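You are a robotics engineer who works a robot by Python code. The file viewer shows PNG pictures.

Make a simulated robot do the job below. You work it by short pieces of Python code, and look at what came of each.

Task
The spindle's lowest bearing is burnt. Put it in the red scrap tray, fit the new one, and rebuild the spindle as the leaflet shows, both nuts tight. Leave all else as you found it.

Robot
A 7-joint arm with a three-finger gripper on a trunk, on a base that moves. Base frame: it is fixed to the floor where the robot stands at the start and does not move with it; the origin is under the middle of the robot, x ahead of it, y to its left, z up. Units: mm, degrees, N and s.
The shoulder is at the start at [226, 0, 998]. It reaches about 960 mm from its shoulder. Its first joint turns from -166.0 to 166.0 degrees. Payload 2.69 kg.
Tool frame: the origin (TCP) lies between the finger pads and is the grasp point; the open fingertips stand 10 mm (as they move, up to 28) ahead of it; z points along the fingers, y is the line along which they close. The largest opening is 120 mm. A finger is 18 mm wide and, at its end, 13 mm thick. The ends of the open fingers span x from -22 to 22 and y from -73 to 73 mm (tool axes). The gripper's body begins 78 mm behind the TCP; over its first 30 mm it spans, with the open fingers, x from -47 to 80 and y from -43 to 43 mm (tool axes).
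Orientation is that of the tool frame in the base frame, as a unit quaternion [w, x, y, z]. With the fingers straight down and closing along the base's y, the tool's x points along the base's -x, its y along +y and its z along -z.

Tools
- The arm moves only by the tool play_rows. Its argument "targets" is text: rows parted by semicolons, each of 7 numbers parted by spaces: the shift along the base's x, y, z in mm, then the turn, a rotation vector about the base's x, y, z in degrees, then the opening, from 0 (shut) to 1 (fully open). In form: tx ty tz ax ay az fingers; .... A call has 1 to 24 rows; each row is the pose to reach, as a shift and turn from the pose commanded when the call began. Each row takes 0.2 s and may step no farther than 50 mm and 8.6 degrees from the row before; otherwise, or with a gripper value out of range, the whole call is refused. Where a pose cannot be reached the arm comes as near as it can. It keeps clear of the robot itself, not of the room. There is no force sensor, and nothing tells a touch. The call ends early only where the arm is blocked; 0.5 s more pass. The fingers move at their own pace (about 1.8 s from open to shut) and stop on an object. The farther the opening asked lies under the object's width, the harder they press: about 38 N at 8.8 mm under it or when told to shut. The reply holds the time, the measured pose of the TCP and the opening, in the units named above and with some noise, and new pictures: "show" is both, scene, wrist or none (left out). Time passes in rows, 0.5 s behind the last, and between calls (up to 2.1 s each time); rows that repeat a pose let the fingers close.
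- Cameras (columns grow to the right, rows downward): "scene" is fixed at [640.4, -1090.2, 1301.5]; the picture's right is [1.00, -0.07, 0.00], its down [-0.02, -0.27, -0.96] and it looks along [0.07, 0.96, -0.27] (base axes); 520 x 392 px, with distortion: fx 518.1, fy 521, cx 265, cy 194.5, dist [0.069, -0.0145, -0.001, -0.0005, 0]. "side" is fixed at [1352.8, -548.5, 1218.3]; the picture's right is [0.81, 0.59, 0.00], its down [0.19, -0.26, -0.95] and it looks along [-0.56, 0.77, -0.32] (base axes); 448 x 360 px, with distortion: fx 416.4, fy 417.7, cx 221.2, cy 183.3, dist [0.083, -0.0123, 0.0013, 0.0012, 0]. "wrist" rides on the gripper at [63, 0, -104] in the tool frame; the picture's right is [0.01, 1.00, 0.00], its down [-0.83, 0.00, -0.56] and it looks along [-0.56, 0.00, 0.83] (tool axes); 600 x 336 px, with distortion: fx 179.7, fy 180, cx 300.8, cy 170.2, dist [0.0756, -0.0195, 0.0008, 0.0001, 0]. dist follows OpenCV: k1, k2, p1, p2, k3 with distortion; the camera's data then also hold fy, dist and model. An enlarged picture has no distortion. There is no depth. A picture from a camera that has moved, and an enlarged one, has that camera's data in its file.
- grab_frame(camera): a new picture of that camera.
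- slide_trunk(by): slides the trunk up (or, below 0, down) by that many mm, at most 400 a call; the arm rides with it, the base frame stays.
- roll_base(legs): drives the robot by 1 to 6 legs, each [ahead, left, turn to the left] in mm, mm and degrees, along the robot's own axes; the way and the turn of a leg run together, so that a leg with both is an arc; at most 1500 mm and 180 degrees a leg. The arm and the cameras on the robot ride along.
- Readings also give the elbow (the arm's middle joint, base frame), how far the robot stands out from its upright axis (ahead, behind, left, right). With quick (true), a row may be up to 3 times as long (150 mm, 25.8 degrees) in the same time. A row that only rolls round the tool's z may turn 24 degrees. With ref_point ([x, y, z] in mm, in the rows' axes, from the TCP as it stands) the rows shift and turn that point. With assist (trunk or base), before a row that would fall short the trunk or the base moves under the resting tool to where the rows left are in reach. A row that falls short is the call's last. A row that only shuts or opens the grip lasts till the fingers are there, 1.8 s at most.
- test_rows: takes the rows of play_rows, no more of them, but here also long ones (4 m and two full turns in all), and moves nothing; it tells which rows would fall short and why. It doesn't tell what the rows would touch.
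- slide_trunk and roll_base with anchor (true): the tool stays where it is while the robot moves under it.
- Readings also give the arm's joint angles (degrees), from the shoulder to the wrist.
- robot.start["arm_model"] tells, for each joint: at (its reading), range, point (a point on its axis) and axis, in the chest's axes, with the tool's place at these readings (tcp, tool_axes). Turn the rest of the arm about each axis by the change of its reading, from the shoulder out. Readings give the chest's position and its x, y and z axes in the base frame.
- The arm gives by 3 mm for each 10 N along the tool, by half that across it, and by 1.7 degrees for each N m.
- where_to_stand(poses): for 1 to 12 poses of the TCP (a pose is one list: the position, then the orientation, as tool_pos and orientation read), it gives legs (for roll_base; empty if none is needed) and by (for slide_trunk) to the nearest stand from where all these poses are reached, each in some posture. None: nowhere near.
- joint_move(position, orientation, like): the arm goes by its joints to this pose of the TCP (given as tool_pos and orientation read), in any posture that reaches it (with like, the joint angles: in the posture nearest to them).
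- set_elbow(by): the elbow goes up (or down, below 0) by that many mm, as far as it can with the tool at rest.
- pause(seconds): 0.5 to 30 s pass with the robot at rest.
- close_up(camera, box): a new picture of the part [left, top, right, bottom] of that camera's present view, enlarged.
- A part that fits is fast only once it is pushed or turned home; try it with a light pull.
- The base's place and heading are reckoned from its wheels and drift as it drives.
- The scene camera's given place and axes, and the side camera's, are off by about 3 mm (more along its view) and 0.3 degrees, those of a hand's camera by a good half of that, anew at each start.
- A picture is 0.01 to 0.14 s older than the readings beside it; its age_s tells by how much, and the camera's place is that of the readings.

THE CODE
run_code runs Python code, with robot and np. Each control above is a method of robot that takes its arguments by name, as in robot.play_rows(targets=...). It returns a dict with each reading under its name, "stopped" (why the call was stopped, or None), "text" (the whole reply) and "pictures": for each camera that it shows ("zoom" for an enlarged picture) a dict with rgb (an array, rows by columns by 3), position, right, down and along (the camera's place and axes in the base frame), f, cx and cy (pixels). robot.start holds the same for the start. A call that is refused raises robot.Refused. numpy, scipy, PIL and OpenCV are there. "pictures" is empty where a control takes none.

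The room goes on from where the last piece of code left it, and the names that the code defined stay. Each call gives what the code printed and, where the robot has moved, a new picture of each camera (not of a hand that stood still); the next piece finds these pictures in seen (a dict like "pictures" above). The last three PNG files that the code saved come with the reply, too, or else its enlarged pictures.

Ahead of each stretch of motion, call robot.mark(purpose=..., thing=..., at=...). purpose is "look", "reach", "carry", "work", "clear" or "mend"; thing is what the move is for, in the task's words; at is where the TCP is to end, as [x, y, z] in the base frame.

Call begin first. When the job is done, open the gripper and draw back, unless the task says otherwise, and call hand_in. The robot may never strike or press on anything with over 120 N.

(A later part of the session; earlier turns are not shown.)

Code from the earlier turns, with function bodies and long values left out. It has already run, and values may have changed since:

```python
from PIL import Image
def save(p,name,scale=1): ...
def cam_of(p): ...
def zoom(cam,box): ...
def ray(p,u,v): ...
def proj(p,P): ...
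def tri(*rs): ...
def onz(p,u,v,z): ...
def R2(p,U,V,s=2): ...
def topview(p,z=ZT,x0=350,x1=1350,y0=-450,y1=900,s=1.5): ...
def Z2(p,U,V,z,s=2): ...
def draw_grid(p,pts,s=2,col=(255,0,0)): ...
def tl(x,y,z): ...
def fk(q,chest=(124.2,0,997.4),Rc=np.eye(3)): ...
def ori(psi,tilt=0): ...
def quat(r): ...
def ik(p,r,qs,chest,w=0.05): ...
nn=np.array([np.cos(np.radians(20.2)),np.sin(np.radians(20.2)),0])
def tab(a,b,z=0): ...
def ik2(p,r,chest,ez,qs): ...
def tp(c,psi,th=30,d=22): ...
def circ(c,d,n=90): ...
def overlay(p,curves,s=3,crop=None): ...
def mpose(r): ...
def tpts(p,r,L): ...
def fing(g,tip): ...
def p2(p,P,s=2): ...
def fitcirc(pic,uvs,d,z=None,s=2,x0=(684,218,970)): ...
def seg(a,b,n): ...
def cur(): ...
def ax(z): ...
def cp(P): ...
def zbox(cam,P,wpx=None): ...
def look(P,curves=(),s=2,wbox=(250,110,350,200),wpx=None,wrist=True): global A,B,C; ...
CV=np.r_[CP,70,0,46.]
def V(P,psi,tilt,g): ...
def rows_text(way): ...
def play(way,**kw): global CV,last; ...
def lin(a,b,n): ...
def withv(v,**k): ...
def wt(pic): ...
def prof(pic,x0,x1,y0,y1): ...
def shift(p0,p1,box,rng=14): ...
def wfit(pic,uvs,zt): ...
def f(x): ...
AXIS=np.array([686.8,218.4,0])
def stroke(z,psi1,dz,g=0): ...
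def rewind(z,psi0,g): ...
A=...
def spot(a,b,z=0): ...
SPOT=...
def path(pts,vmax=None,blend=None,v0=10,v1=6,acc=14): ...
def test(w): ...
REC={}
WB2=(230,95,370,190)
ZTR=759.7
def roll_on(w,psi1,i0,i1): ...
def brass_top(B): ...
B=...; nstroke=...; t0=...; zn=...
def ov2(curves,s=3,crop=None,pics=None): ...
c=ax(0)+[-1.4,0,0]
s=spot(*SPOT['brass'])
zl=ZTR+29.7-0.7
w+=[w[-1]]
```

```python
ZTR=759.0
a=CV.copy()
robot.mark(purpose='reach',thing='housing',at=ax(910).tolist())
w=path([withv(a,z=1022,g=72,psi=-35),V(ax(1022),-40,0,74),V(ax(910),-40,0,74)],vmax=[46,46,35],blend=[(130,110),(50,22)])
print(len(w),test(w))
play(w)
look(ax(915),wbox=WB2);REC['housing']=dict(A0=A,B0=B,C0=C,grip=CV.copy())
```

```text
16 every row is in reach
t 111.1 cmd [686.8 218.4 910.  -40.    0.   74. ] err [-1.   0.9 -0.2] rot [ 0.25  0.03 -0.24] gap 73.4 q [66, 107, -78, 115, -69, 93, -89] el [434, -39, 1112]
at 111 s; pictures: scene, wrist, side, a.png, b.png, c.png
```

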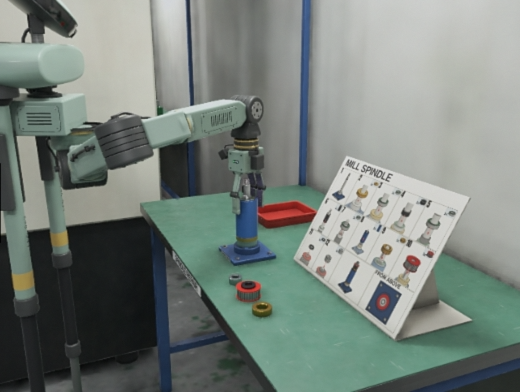

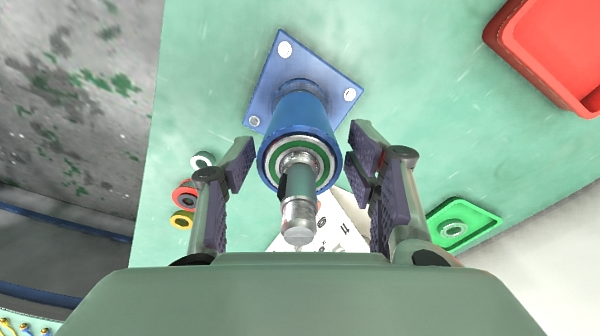

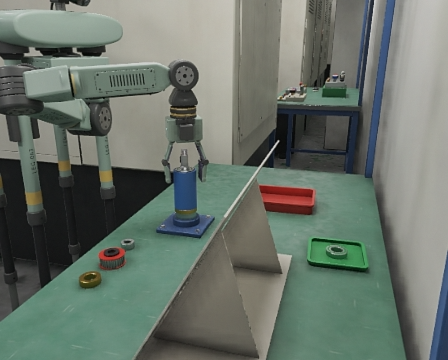

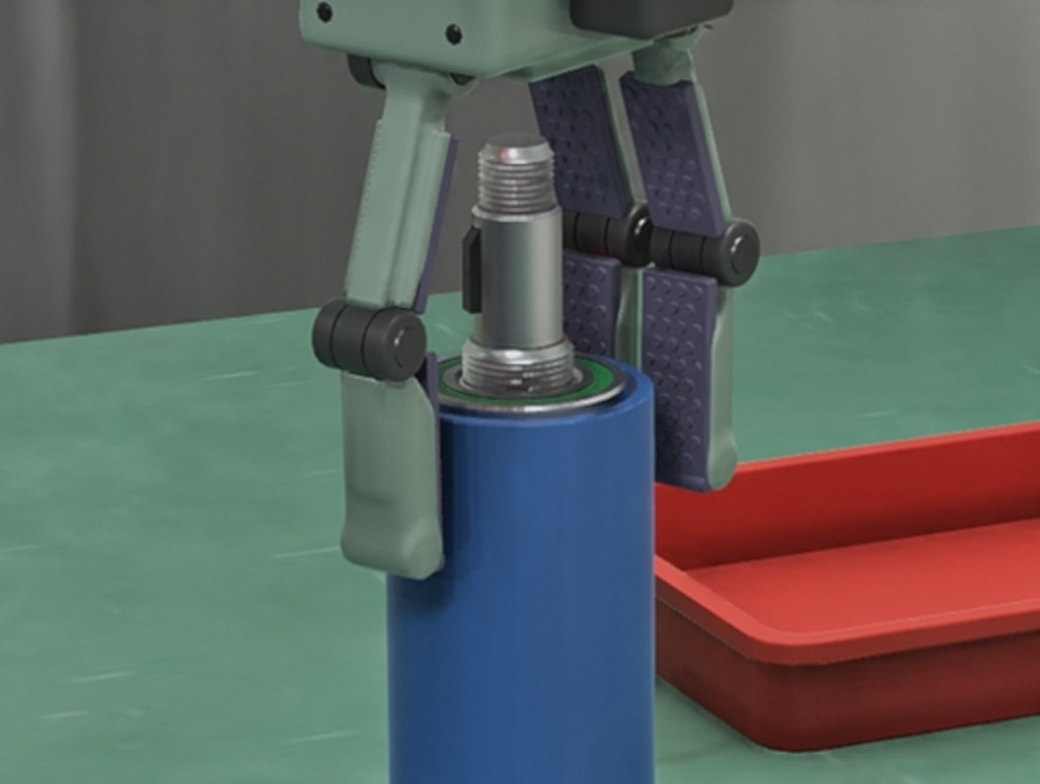

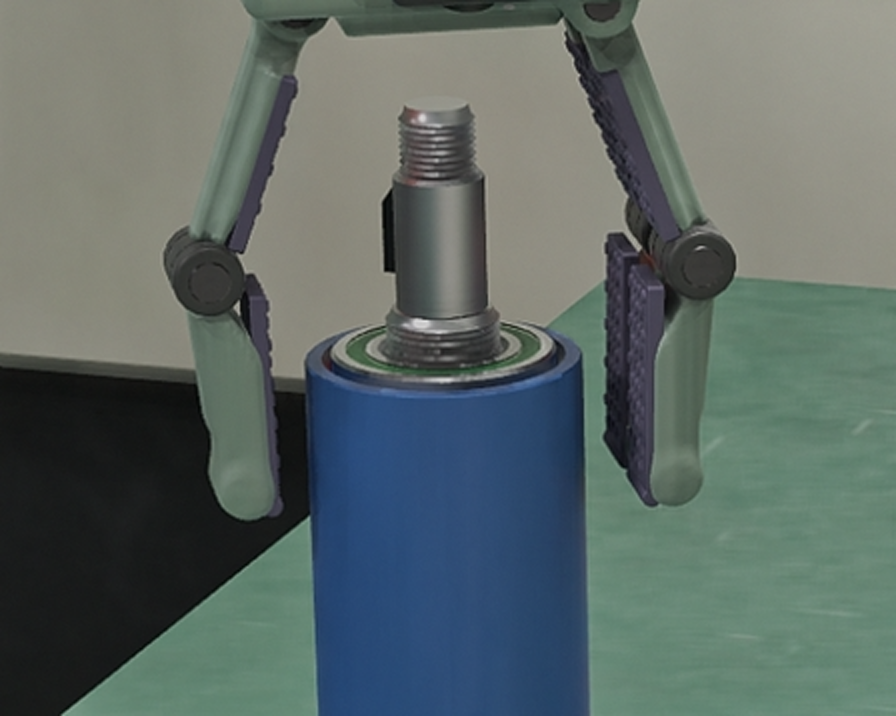

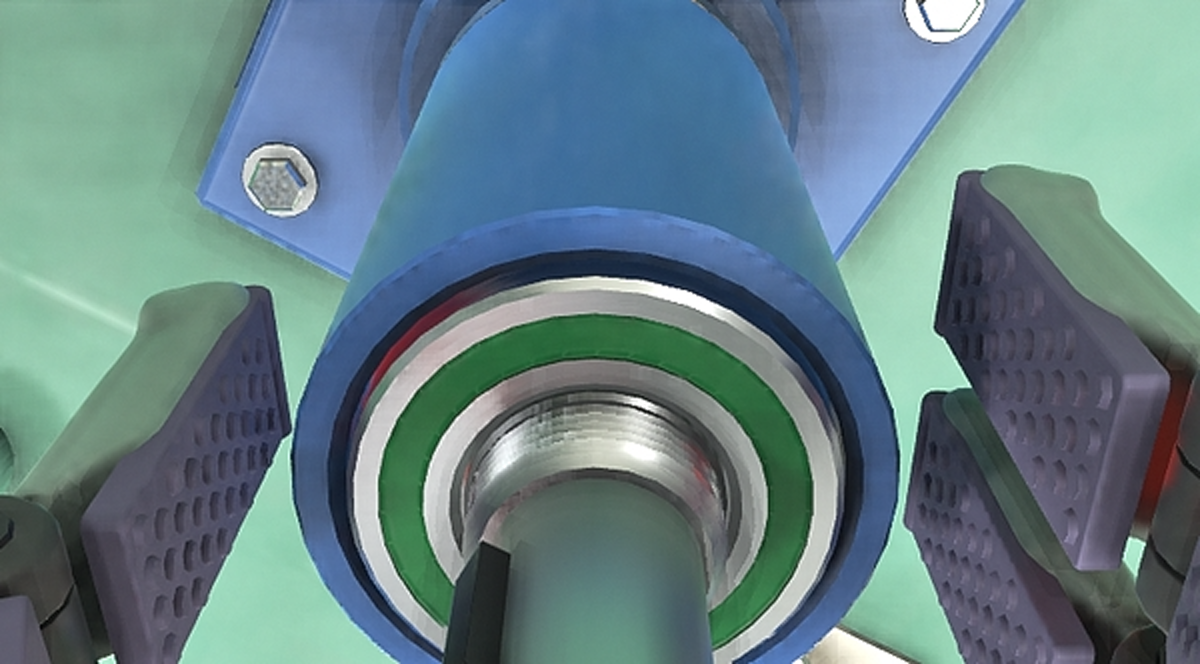

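```python
robot.mark(purpose='carry',thing='housing',at=ax(1075).tolist())
a=CV.copy();a[:2]+=[-0.5,-0.6]
play([a,withv(a,g=0)])
REC['housing']['Cg']=zoom('wrist',WB2)
w=path([V(a[:3]+[0,0,90],-40,0,0),V(ax(1075),-40,0,0)],vmax=[20,30],v0=5,v1=10);print(len(w),test(w))
play(w)
look(ax(900),wbox=WB2,wpx=110);REC['housing'].update(A=A,B=B,C=C,cv=CV.copy())
```

```text
t 112.3 cmd [686.3 217.8 910.  -40.    0.    0. ] err [0.3 1.5 0.2] rot [ 0.11 -0.04  0.01] gap 56.6 q [67, 107, -78, 115, -69, 93, -89] el [432, -43, 1115]
8 every row is in reach
t 114.3 cmd [ 686.8  218.4 1075.   -40.     0.     0. ] err [ 2.6  0.9 -1.1] rot [ 0.15  0.07 -0.13] gap 56.6 q [64, 118, -64, 98, -57, 108, -94] el [435, -4, 1179]
at 114 s; pictures: scene, wrist, side, a.png, b.png, c.png
```

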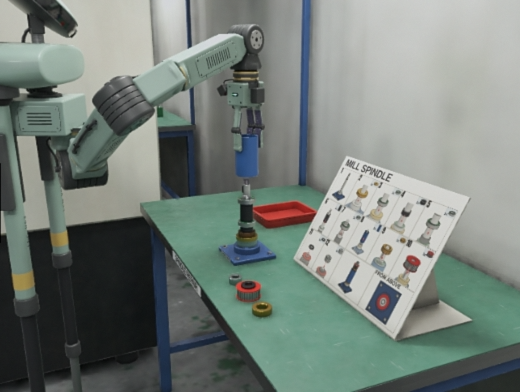

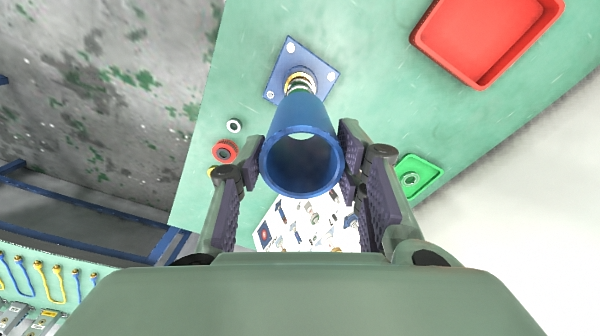

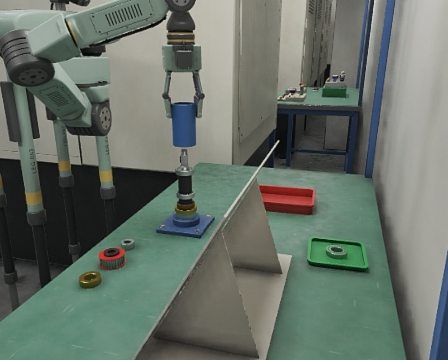

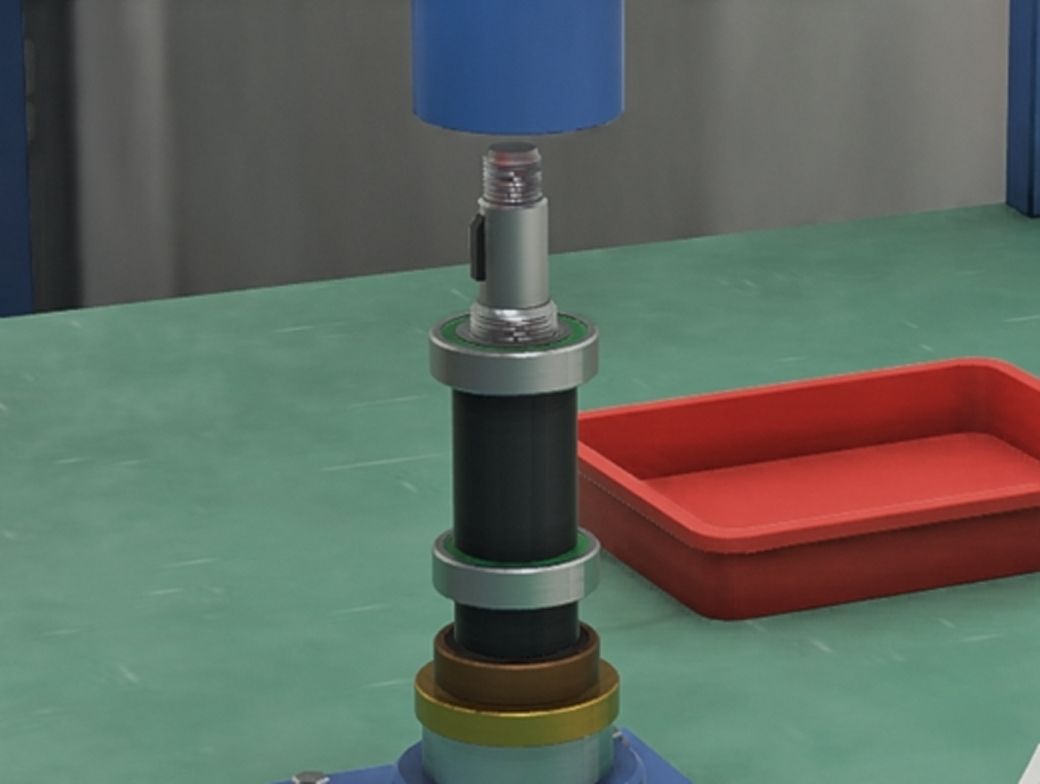

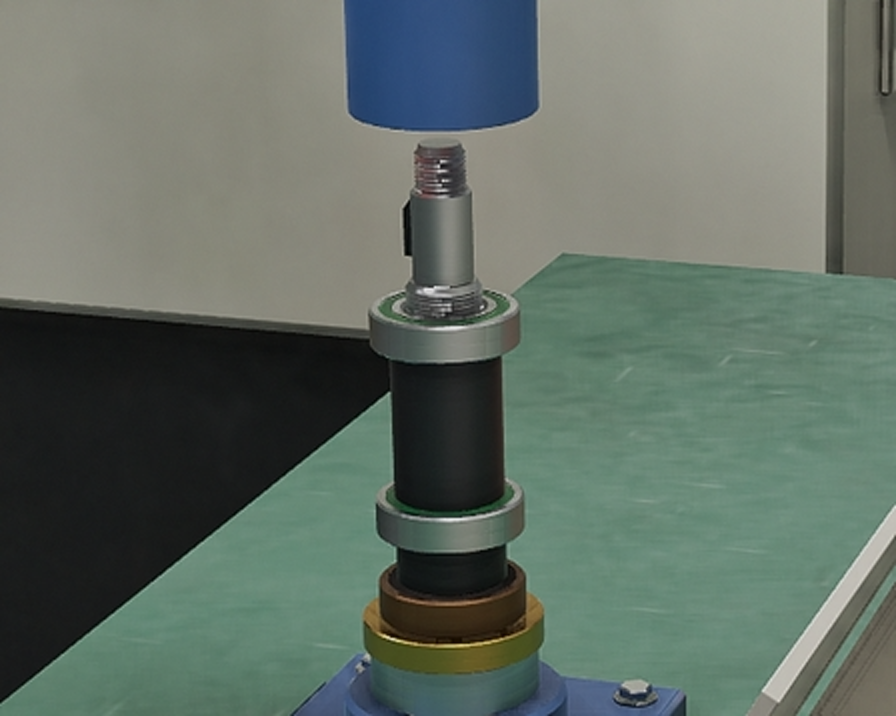

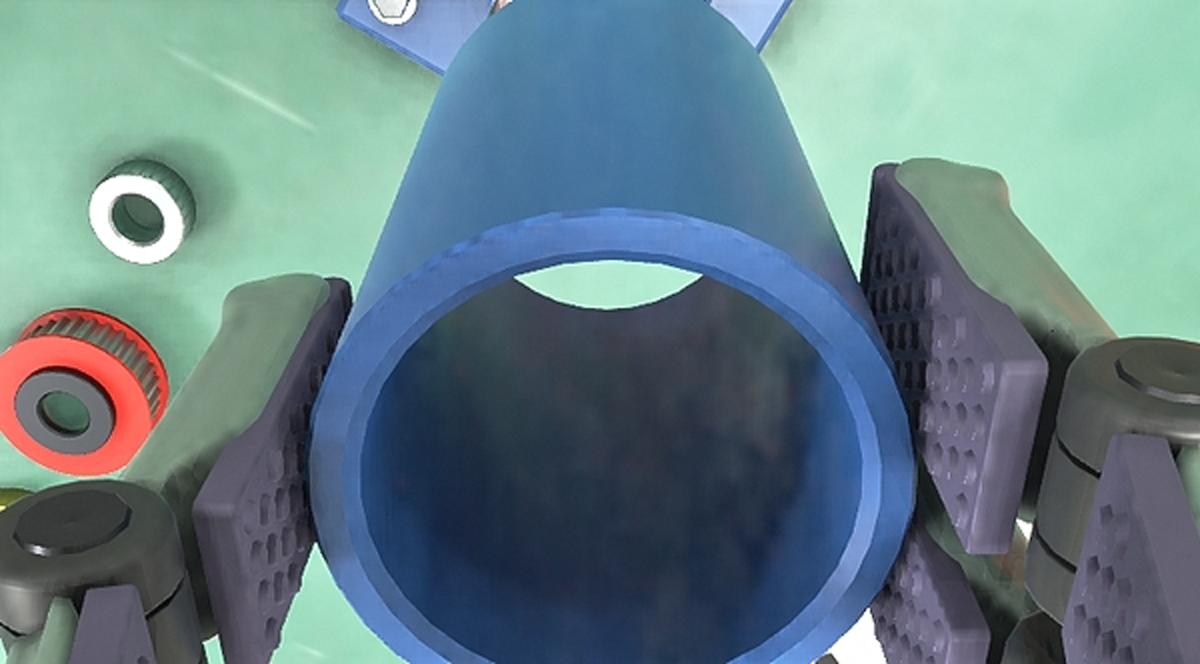

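```python
s=spot(*SPOT['housing']);zl=ZTR+95.5-1.0
robot.mark(purpose='carry',thing='housing',at=(s+[0,0,zl]).tolist())
d=(s-AXIS)/np.linalg.norm(s-AXIS)
w=path([V(ax(1090),-40,0,0),V(ax(1090)+d*110,-40,0,0),V(s+[0,0,945],-40,0,0),V(s+[0,0,zl],-40,0,0)],vmax=[20,44,44,40],blend=[(10,30),(50,80),(90,55)],v1=3,acc=11)
w+=[w[-1]];print(np.array(w)[:,:3].round(0).tolist(),test(w))
play(w)
REC['housing']['Cl0']=zoom('wrist',WB2)
play([withv(CV,g=73)])
REC['housing']['lay']=CV.copy()
look(s+[0,0,ZTR+50],[circ(s+[0,0,ZTR],57,24)],wbox=WB2,wpx=110);REC['housing']['Cl']=C
Image.fromarray(np.hstack([REC['housing']['Cl0']['rgb'],C['rgb']])).save('b.png')
A=zbox('scene',ax(865));B=zbox('side',ax(865))
Image.fromarray(ov2([circ(ax(z),d,30) for z,d in[(917,47),(905,47),(855,47),(843,47),(827,47),(815,57)]],3,(ax(865),400))).save('c.png')
```

```text
[[688.0, 212.0, 1087.0], [690.0, 186.0, 1090.0], [695.0, 150.0, 1090.0], [699.0, 107.0, 1082.0], [704.0, 67.0, 1068.0], [709.0, 28.0, 1049.0], [713.0, -11.0, 1030.0], [717.0, -50.0, 1010.0], [722.0, -89.0, 991.0], [726.0, -127.0, 970.0], [730.0, -160.0, 945.0], [732.0, -179.0, 911.0], [732.0, -180.0, 881.0], [732.0, -180.0, 862.0], [732.0, -180.0, 854.0], [732.0, -180.0, 854.0]] every row is in reach
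t 118.0 cmd [ 732.3 -180.4  853.5  -40.     0.     0. ] err [ 0.6 -0.1  1.2] rot [ 0.11 -0.04 -0.13] gap 56.6 q [76, 97, -85, 64, -86, 97, -151] el [390, -76, 1045]
t 119.1 cmd [ 732.3 -180.4  853.5  -40.     0.    73. ] err [0.1 0.3 0.6] rot [ 0.11 -0.04 -0.13] gap 72.3 q [76, 97, -85, 64, -86, 97, -151] el [390, -76, 1045]
at 119 s; pictures: scene, wrist, side, a.png, b.png, c.png
```

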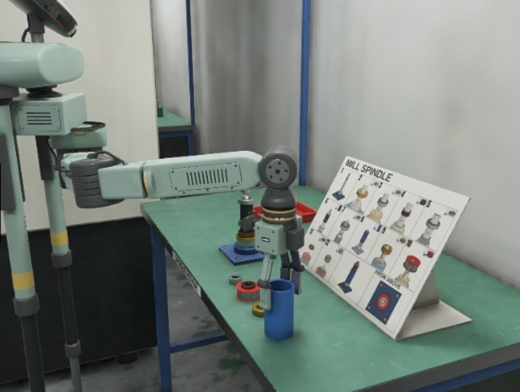

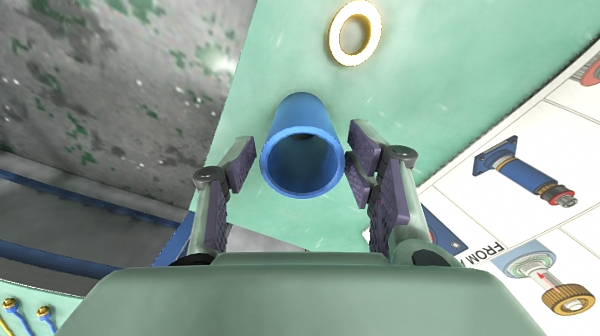

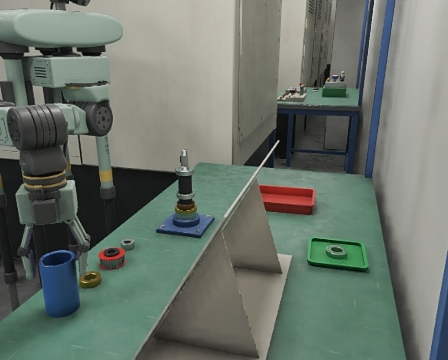

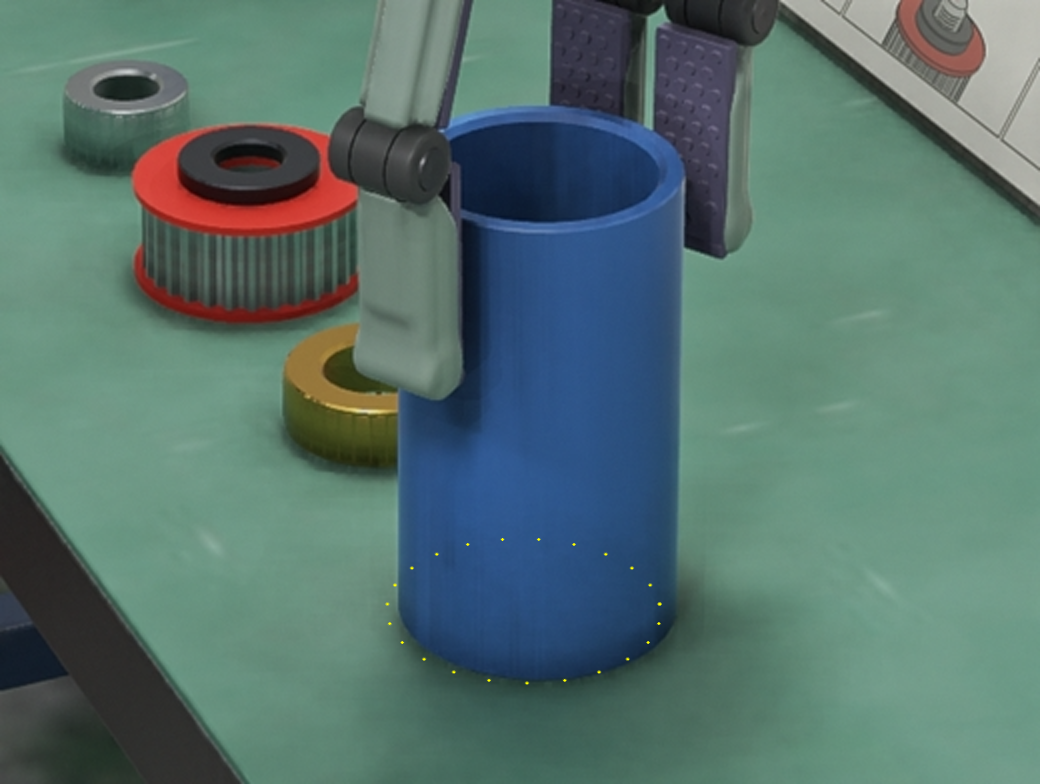

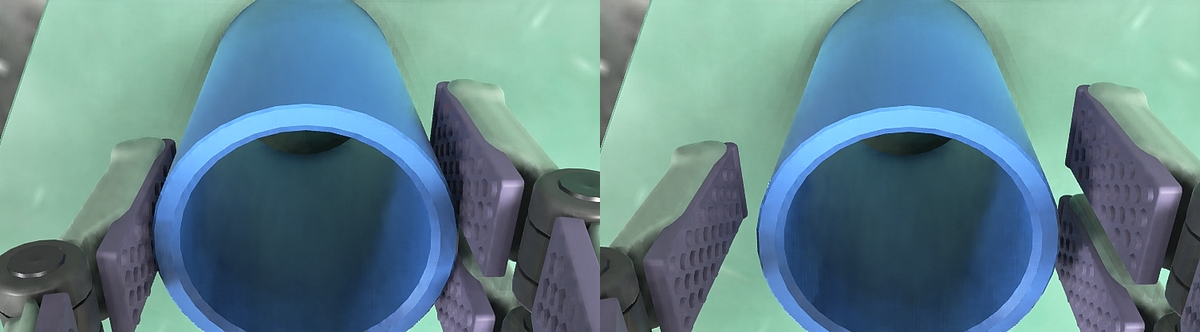

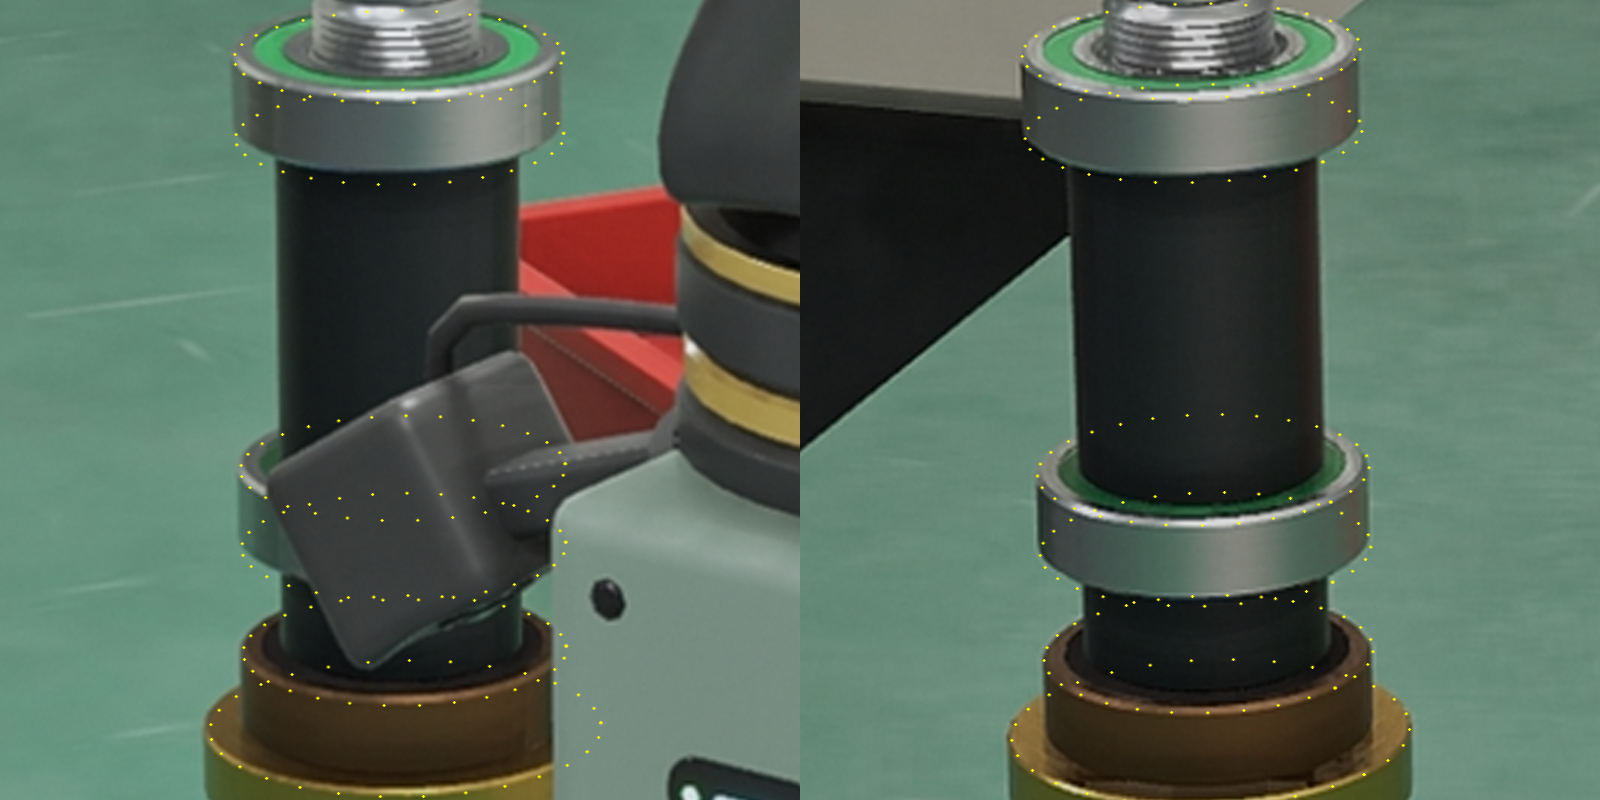

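```python
a=CV.copy()
robot.mark(purpose='reach',thing='top bearing',at=ax(933.5).tolist())
w=path([withv(a,z=930),V(ax(1022)+d*110,-40,0,64),V(ax(1022),-40,0,62),V(ax(933.5),-40,0,62)],vmax=[40,46,46,32],blend=[(35,80),(80,50),(50,22)])
print(np.array(w)[:,:3].round(0).tolist(),test(w))
play(w)
look(ax(925),wbox=WB2);REC['b3']=dict(A0=A,B0=B,C0=C,grip=CV.copy())
```

```text
[[732.0, -180.0, 870.0], [732.0, -180.0, 900.0], [729.0, -156.0, 931.0], [725.0, -116.0, 950.0], [720.0, -74.0, 964.0], [715.0, -31.0, 977.0], [710.0, 12.0, 991.0], [705.0, 55.0, 1004.0], [700.0, 98.0, 1015.0], [695.0, 143.0, 1021.0], [690.0, 187.0, 1021.0], [687.0, 218.0, 1004.0], [687.0, 218.0, 972.0], [687.0, 218.0, 946.0], [687.0, 218.0, 934.0]] every row is in reach
t 122.4 cmd [686.8 218.4 933.5 -40.    0.   62. ] err [-1.3  1.1  0.6] rot [-0.18  0.19 -0.24] gap 62.6 q [67, 110, -76, 113, -66, 94, -90] el [433, -36, 1132]
at 122 s; pictures: scene, wrist, side, a.png, b.png, c.png
```

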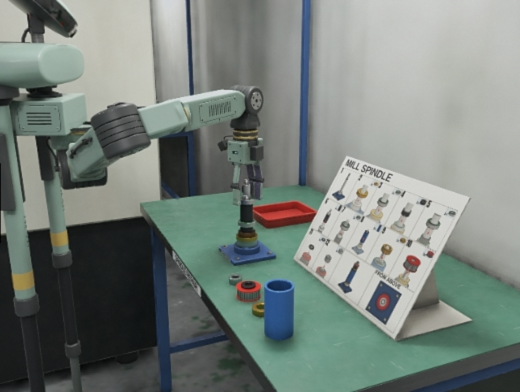

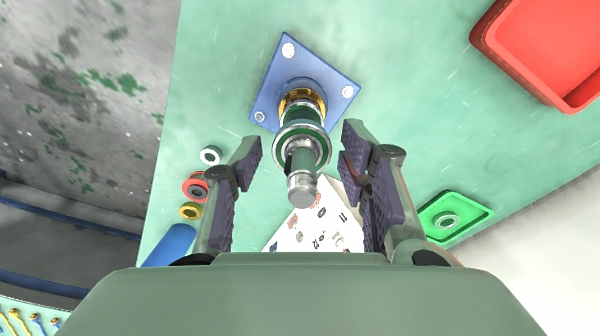

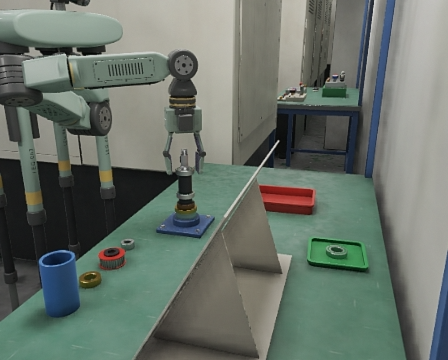

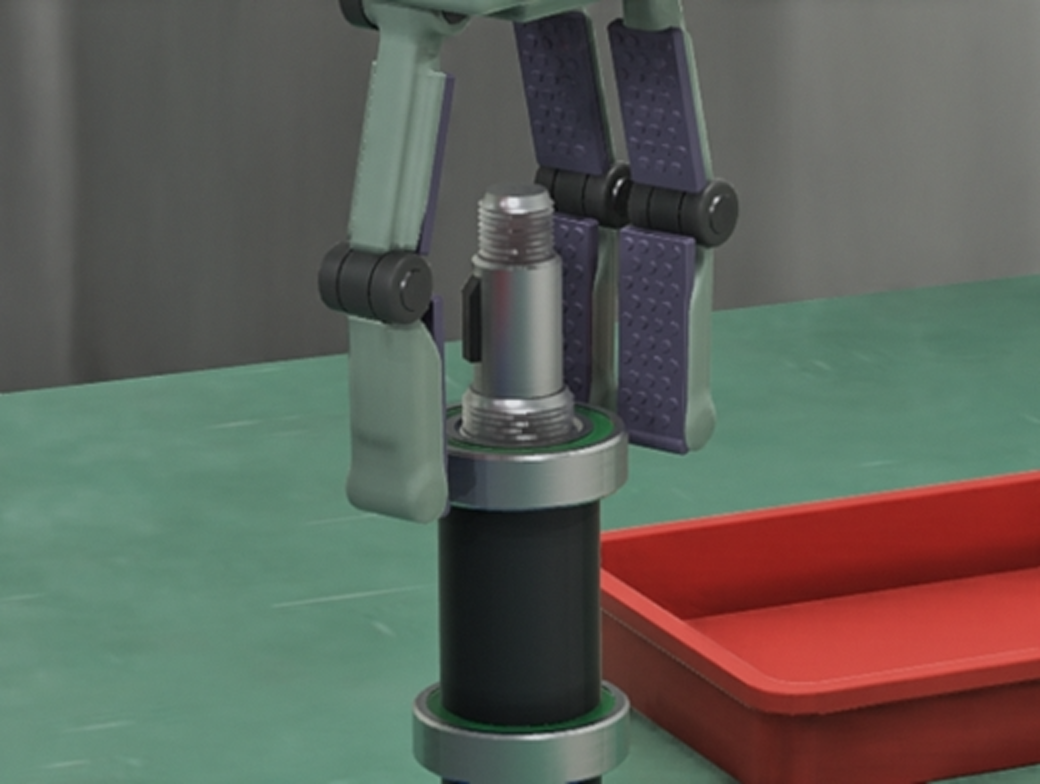

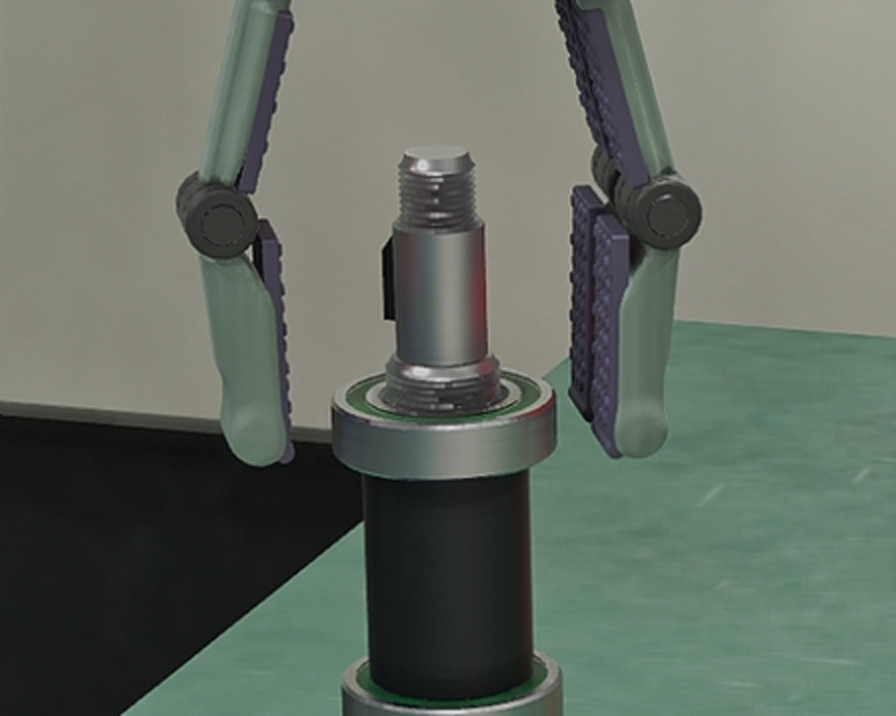

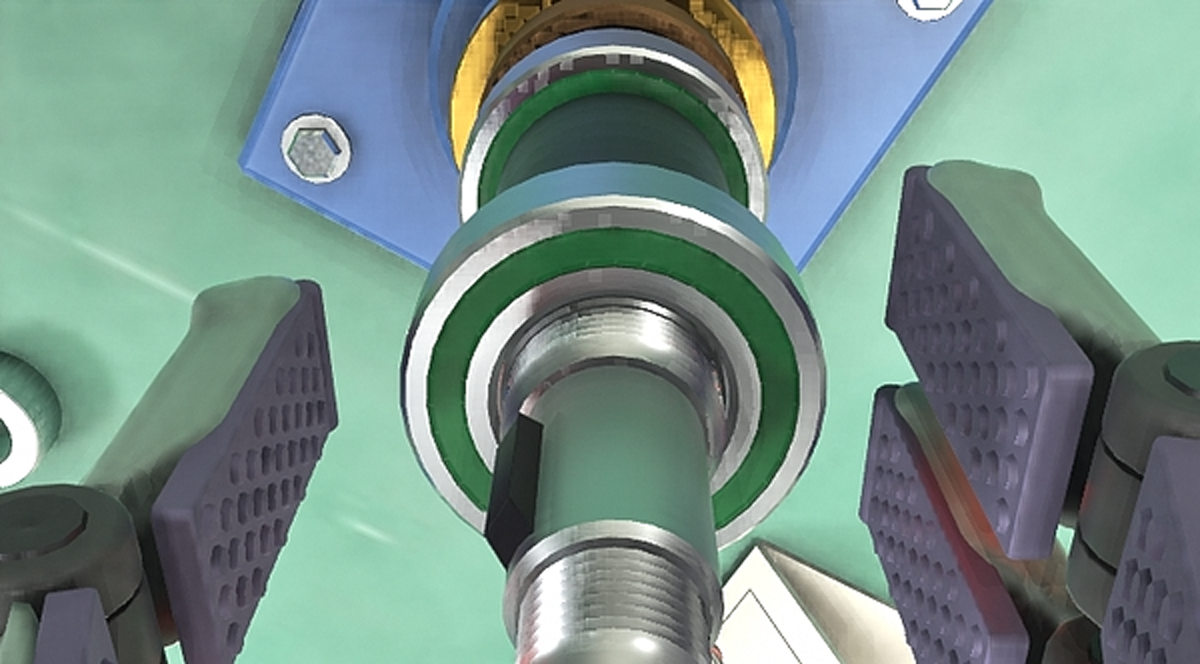

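```python
KB=-nn*0.6
robot.mark(purpose='carry',thing='top bearing',at=ax(1006).tolist())
play([withv(CV,g=0)])
REC['b3']['Cg']=zoom('wrist',WB2)
w=path([V(ax(945)+KB,-40,0,0),V(ax(1006)+KB,-40,0,0)],vmax=[10,18],v0=5,v1=10)
play(w)
look(ax(960),wbox=WB2);REC['b3'].update(A=A,B=B,C=C,cv=CV.copy())
```

```text
t 124.1 cmd [686.8 218.4 933.5 -40.    0.    0. ] err [-1.4  1.3  0.7] rot [-0.07  0.15 -0.24] gap 46.6 q [67, 110, -76, 113, -66, 94, -90] el [430, -34, 1132]
t 125.5 cmd [ 686.2  218.2 1006.   -40.     0.     0. ] err [1.5 1.6 2.1] rot [-0.18  0.19 -0.24] gap 46.6 q [66, 115, -70, 106, -60, 100, -92] el [428, -19, 1161]
at 126 s; pictures: scene, wrist, side, a.png, b.png, c.png
```

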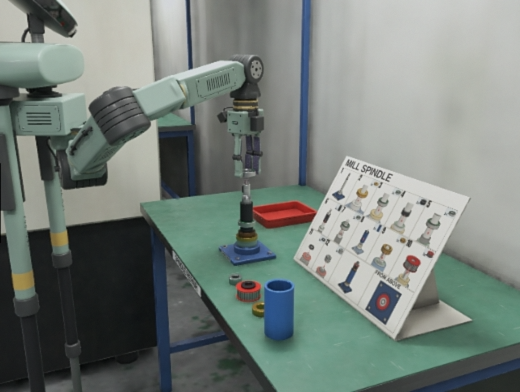

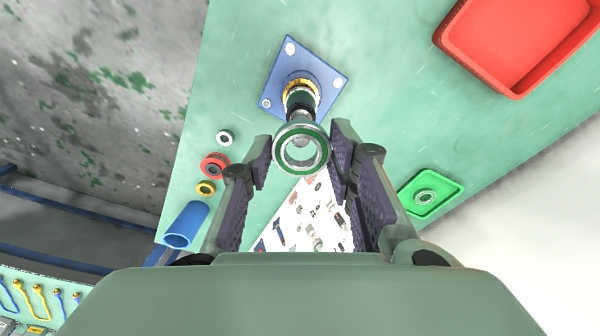

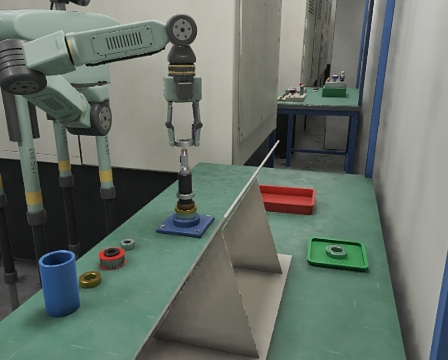

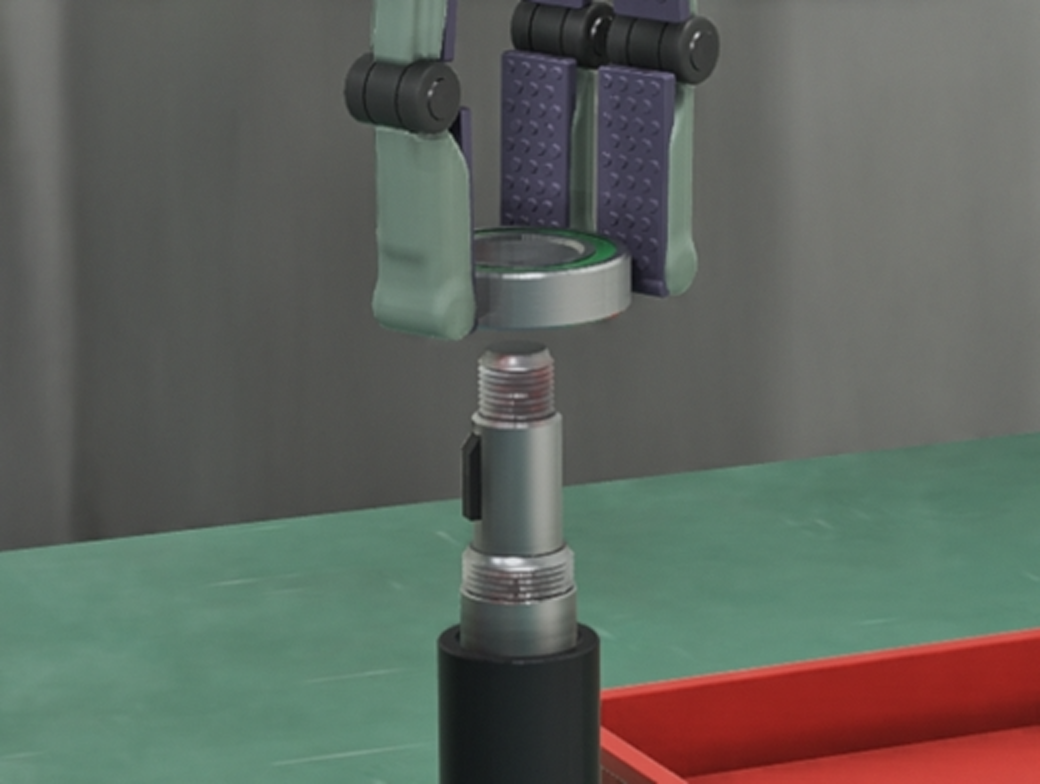

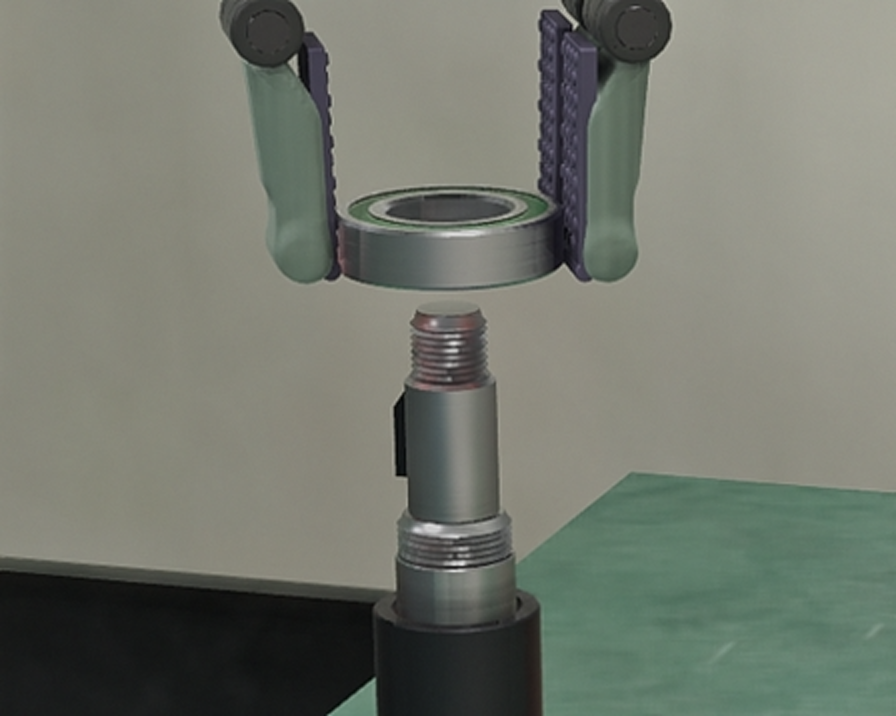

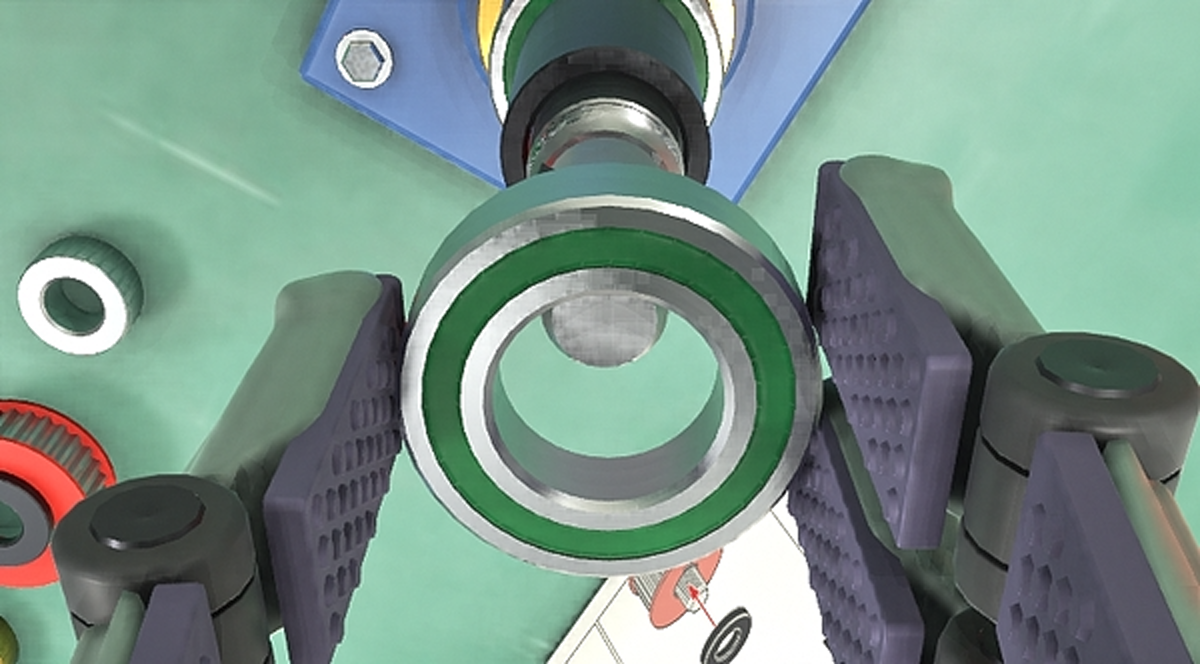

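```python
def carry_to(name,off,psi,g,ztop=1025,press=1.0,v=46):
    s=spot(*SPOT[name]);zl=ZTR+off-press
    robot.mark(purpose='carry',thing=NAMES[name],at=(s+[0,0,zl]).tolist())
    w=path([withv(CV,z=ztop),V(s+[0,0,ztop],psi,0,0),V(s+[0,0,zl],psi,0,0)],vmax=[20,v,v],blend=[(12,40),(110,120)],v1=3,acc=12)
    w+=[w[-1]];t=test(w);assert 'every row' in t,t
    play(w)
    REC[name]['Cl0']=zoom('wrist',WB2)
    play([withv(CV,g=g)])
    REC[name]['lay']=CV.copy();REC[name]['Cl']=zoom('wrist',WB2)
    Image.fromarray(np.hstack([REC[name]['Cl0']['rgb'],REC[name]['Cl']['rgb']])).save('d.png')
NAMES=dict(nut='top nut',pulley='pulley with its washer',brass='brass nut',housing='housing',b3='top bearing',long='long spacer',b2='middle bearing',short='short spacer',b1='burnt bearing',new='new bearing')
carry_to('b3',28.5,-40,62)
robot.mark(purpose='reach',thing='long spacer',at=ax(908).tolist())
w=path([withv(CV,z=1020,g=56),V(ax(1020),-40,0,50),V(ax(908),-40,0,50)],vmax=[46,46,35],blend=[(130,120),(50,20)])
print(len(w),test(w));play(w)
look(ax(905),wrist=False);C=zoom('wrist',WB2);REC['long']=dict(A0=A,B0=B,C0=C,grip=CV.copy())
```

```text
t 128.7 cmd [812.1 -49.8 786.5 -40.    0.    0. ] err [-1.9  0.2  2.9] rot [-0.04 -0.11 -0.13] gap 46.6 q [65, 93, -90, 71, -87, 91, -134] el [449, -53, 1018]
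t 129.5 cmd [812.1 -49.8 786.5 -40.    0.   62. ] err [-1.   0.1 -0.3] rot [-0.04 -0.11 -0.13] gap 62.8 q [65, 93, -90, 71, -87, 91, -134] el [451, -52, 1014]
16 every row is in reach
t 133.2 cmd [686.8 218.4 908.  -40.    0.   50. ] err [ 0.2 -0.9 -1.7] rot [ 0.11 -0.04  0.01] gap 50.9 q [67, 108, -79, 115, -69, 92, -90] el [431, -40, 1119]
at 133 s; pictures: scene, wrist, side, d.png, a.png, b.png
```

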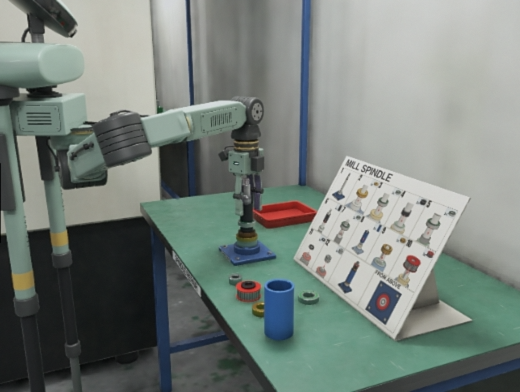

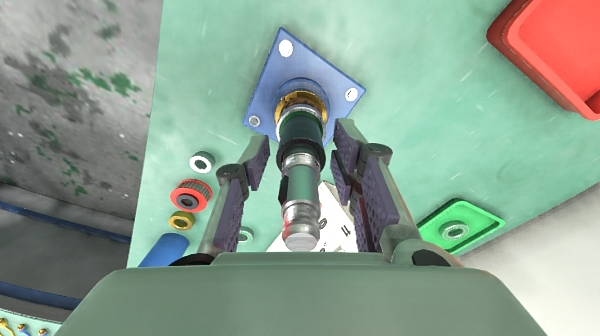

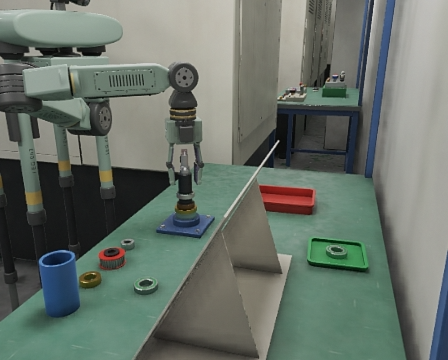

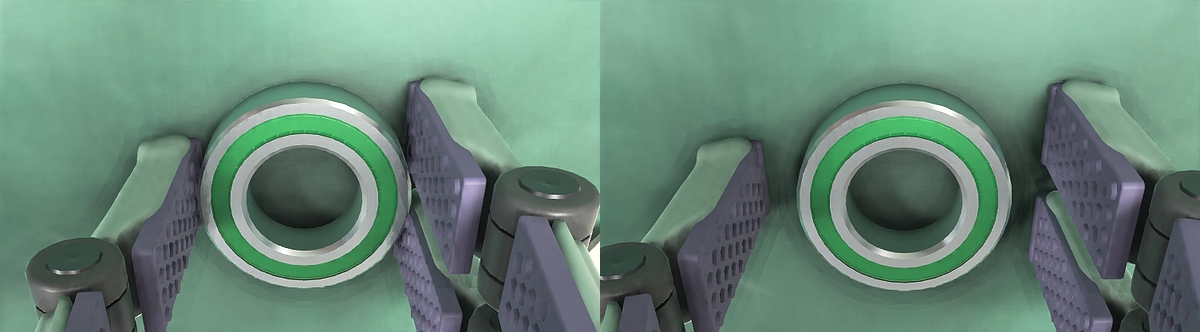

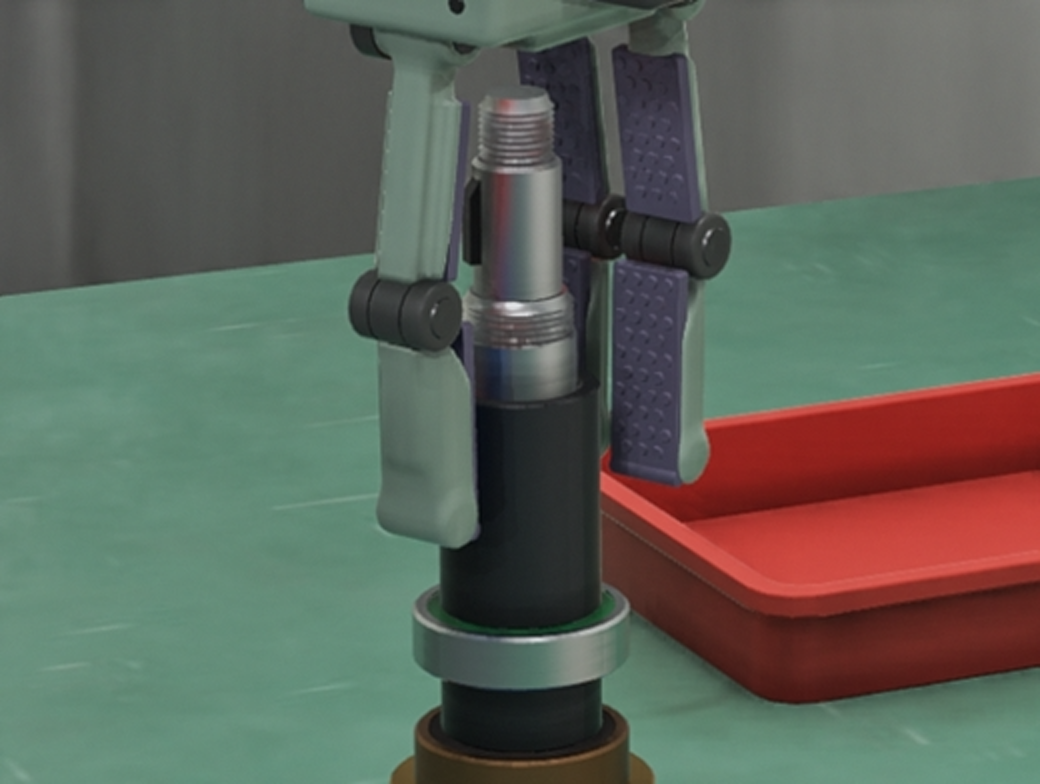

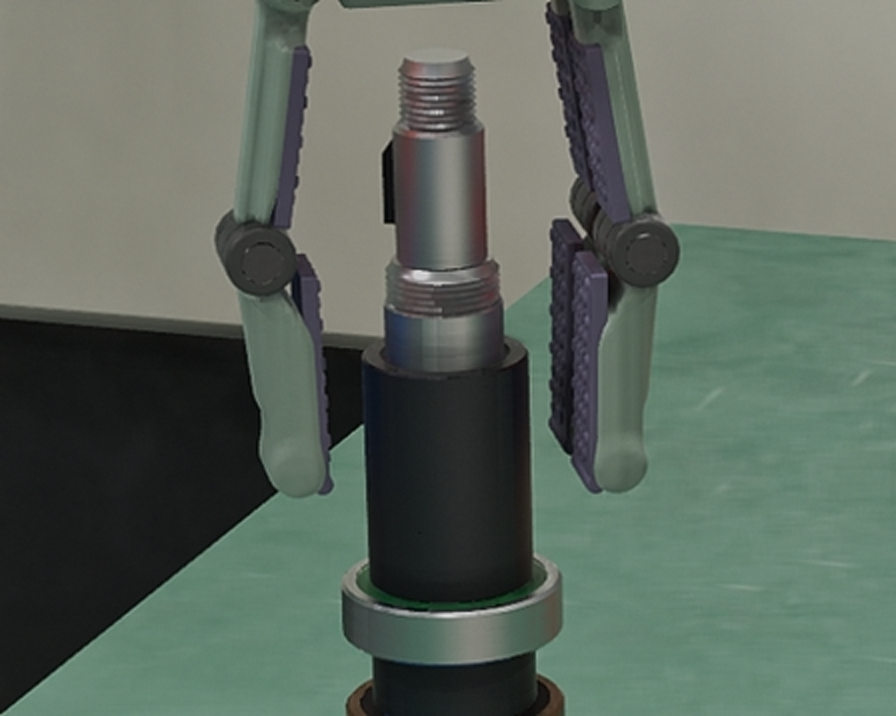

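```python
robot.mark(purpose='carry',thing='long spacer',at=(spot(*SPOT['long'])+[0,0,810]).tolist())
play([withv(CV,g=0)])
REC['long']['Cg']=zoom('wrist',WB2)
w=path([V(ax(930)+KB,-40,0,0),V(ax(1030)+KB,-40,0,0)],vmax=[12,18],v0=5,v1=12)
play(w)
look(ax(975),wbox=WB2);REC['long'].update(A=A,B=B,C=C,cv=CV.copy())
```

```text
t 134.1 cmd [686.8 218.4 908.  -40.    0.    0. ] err [ 0.1 -1.1 -1.5] rot [ 0.11 -0.04  0.01] gap 34.2 q [67, 108, -79, 115, -69, 92, -90] el [431, -40, 1119]
t 136.2 cmd [ 686.2  218.2 1030.   -40.     0.     0. ] err [-0.   1.2 -0.7] rot [ 0.11 -0.04  0.01] gap 34.2 q [66, 116, -68, 104, -58, 102, -93] el [424, -16, 1169]
at 136 s; pictures: scene, wrist, side, a.png, b.png, c.png
```

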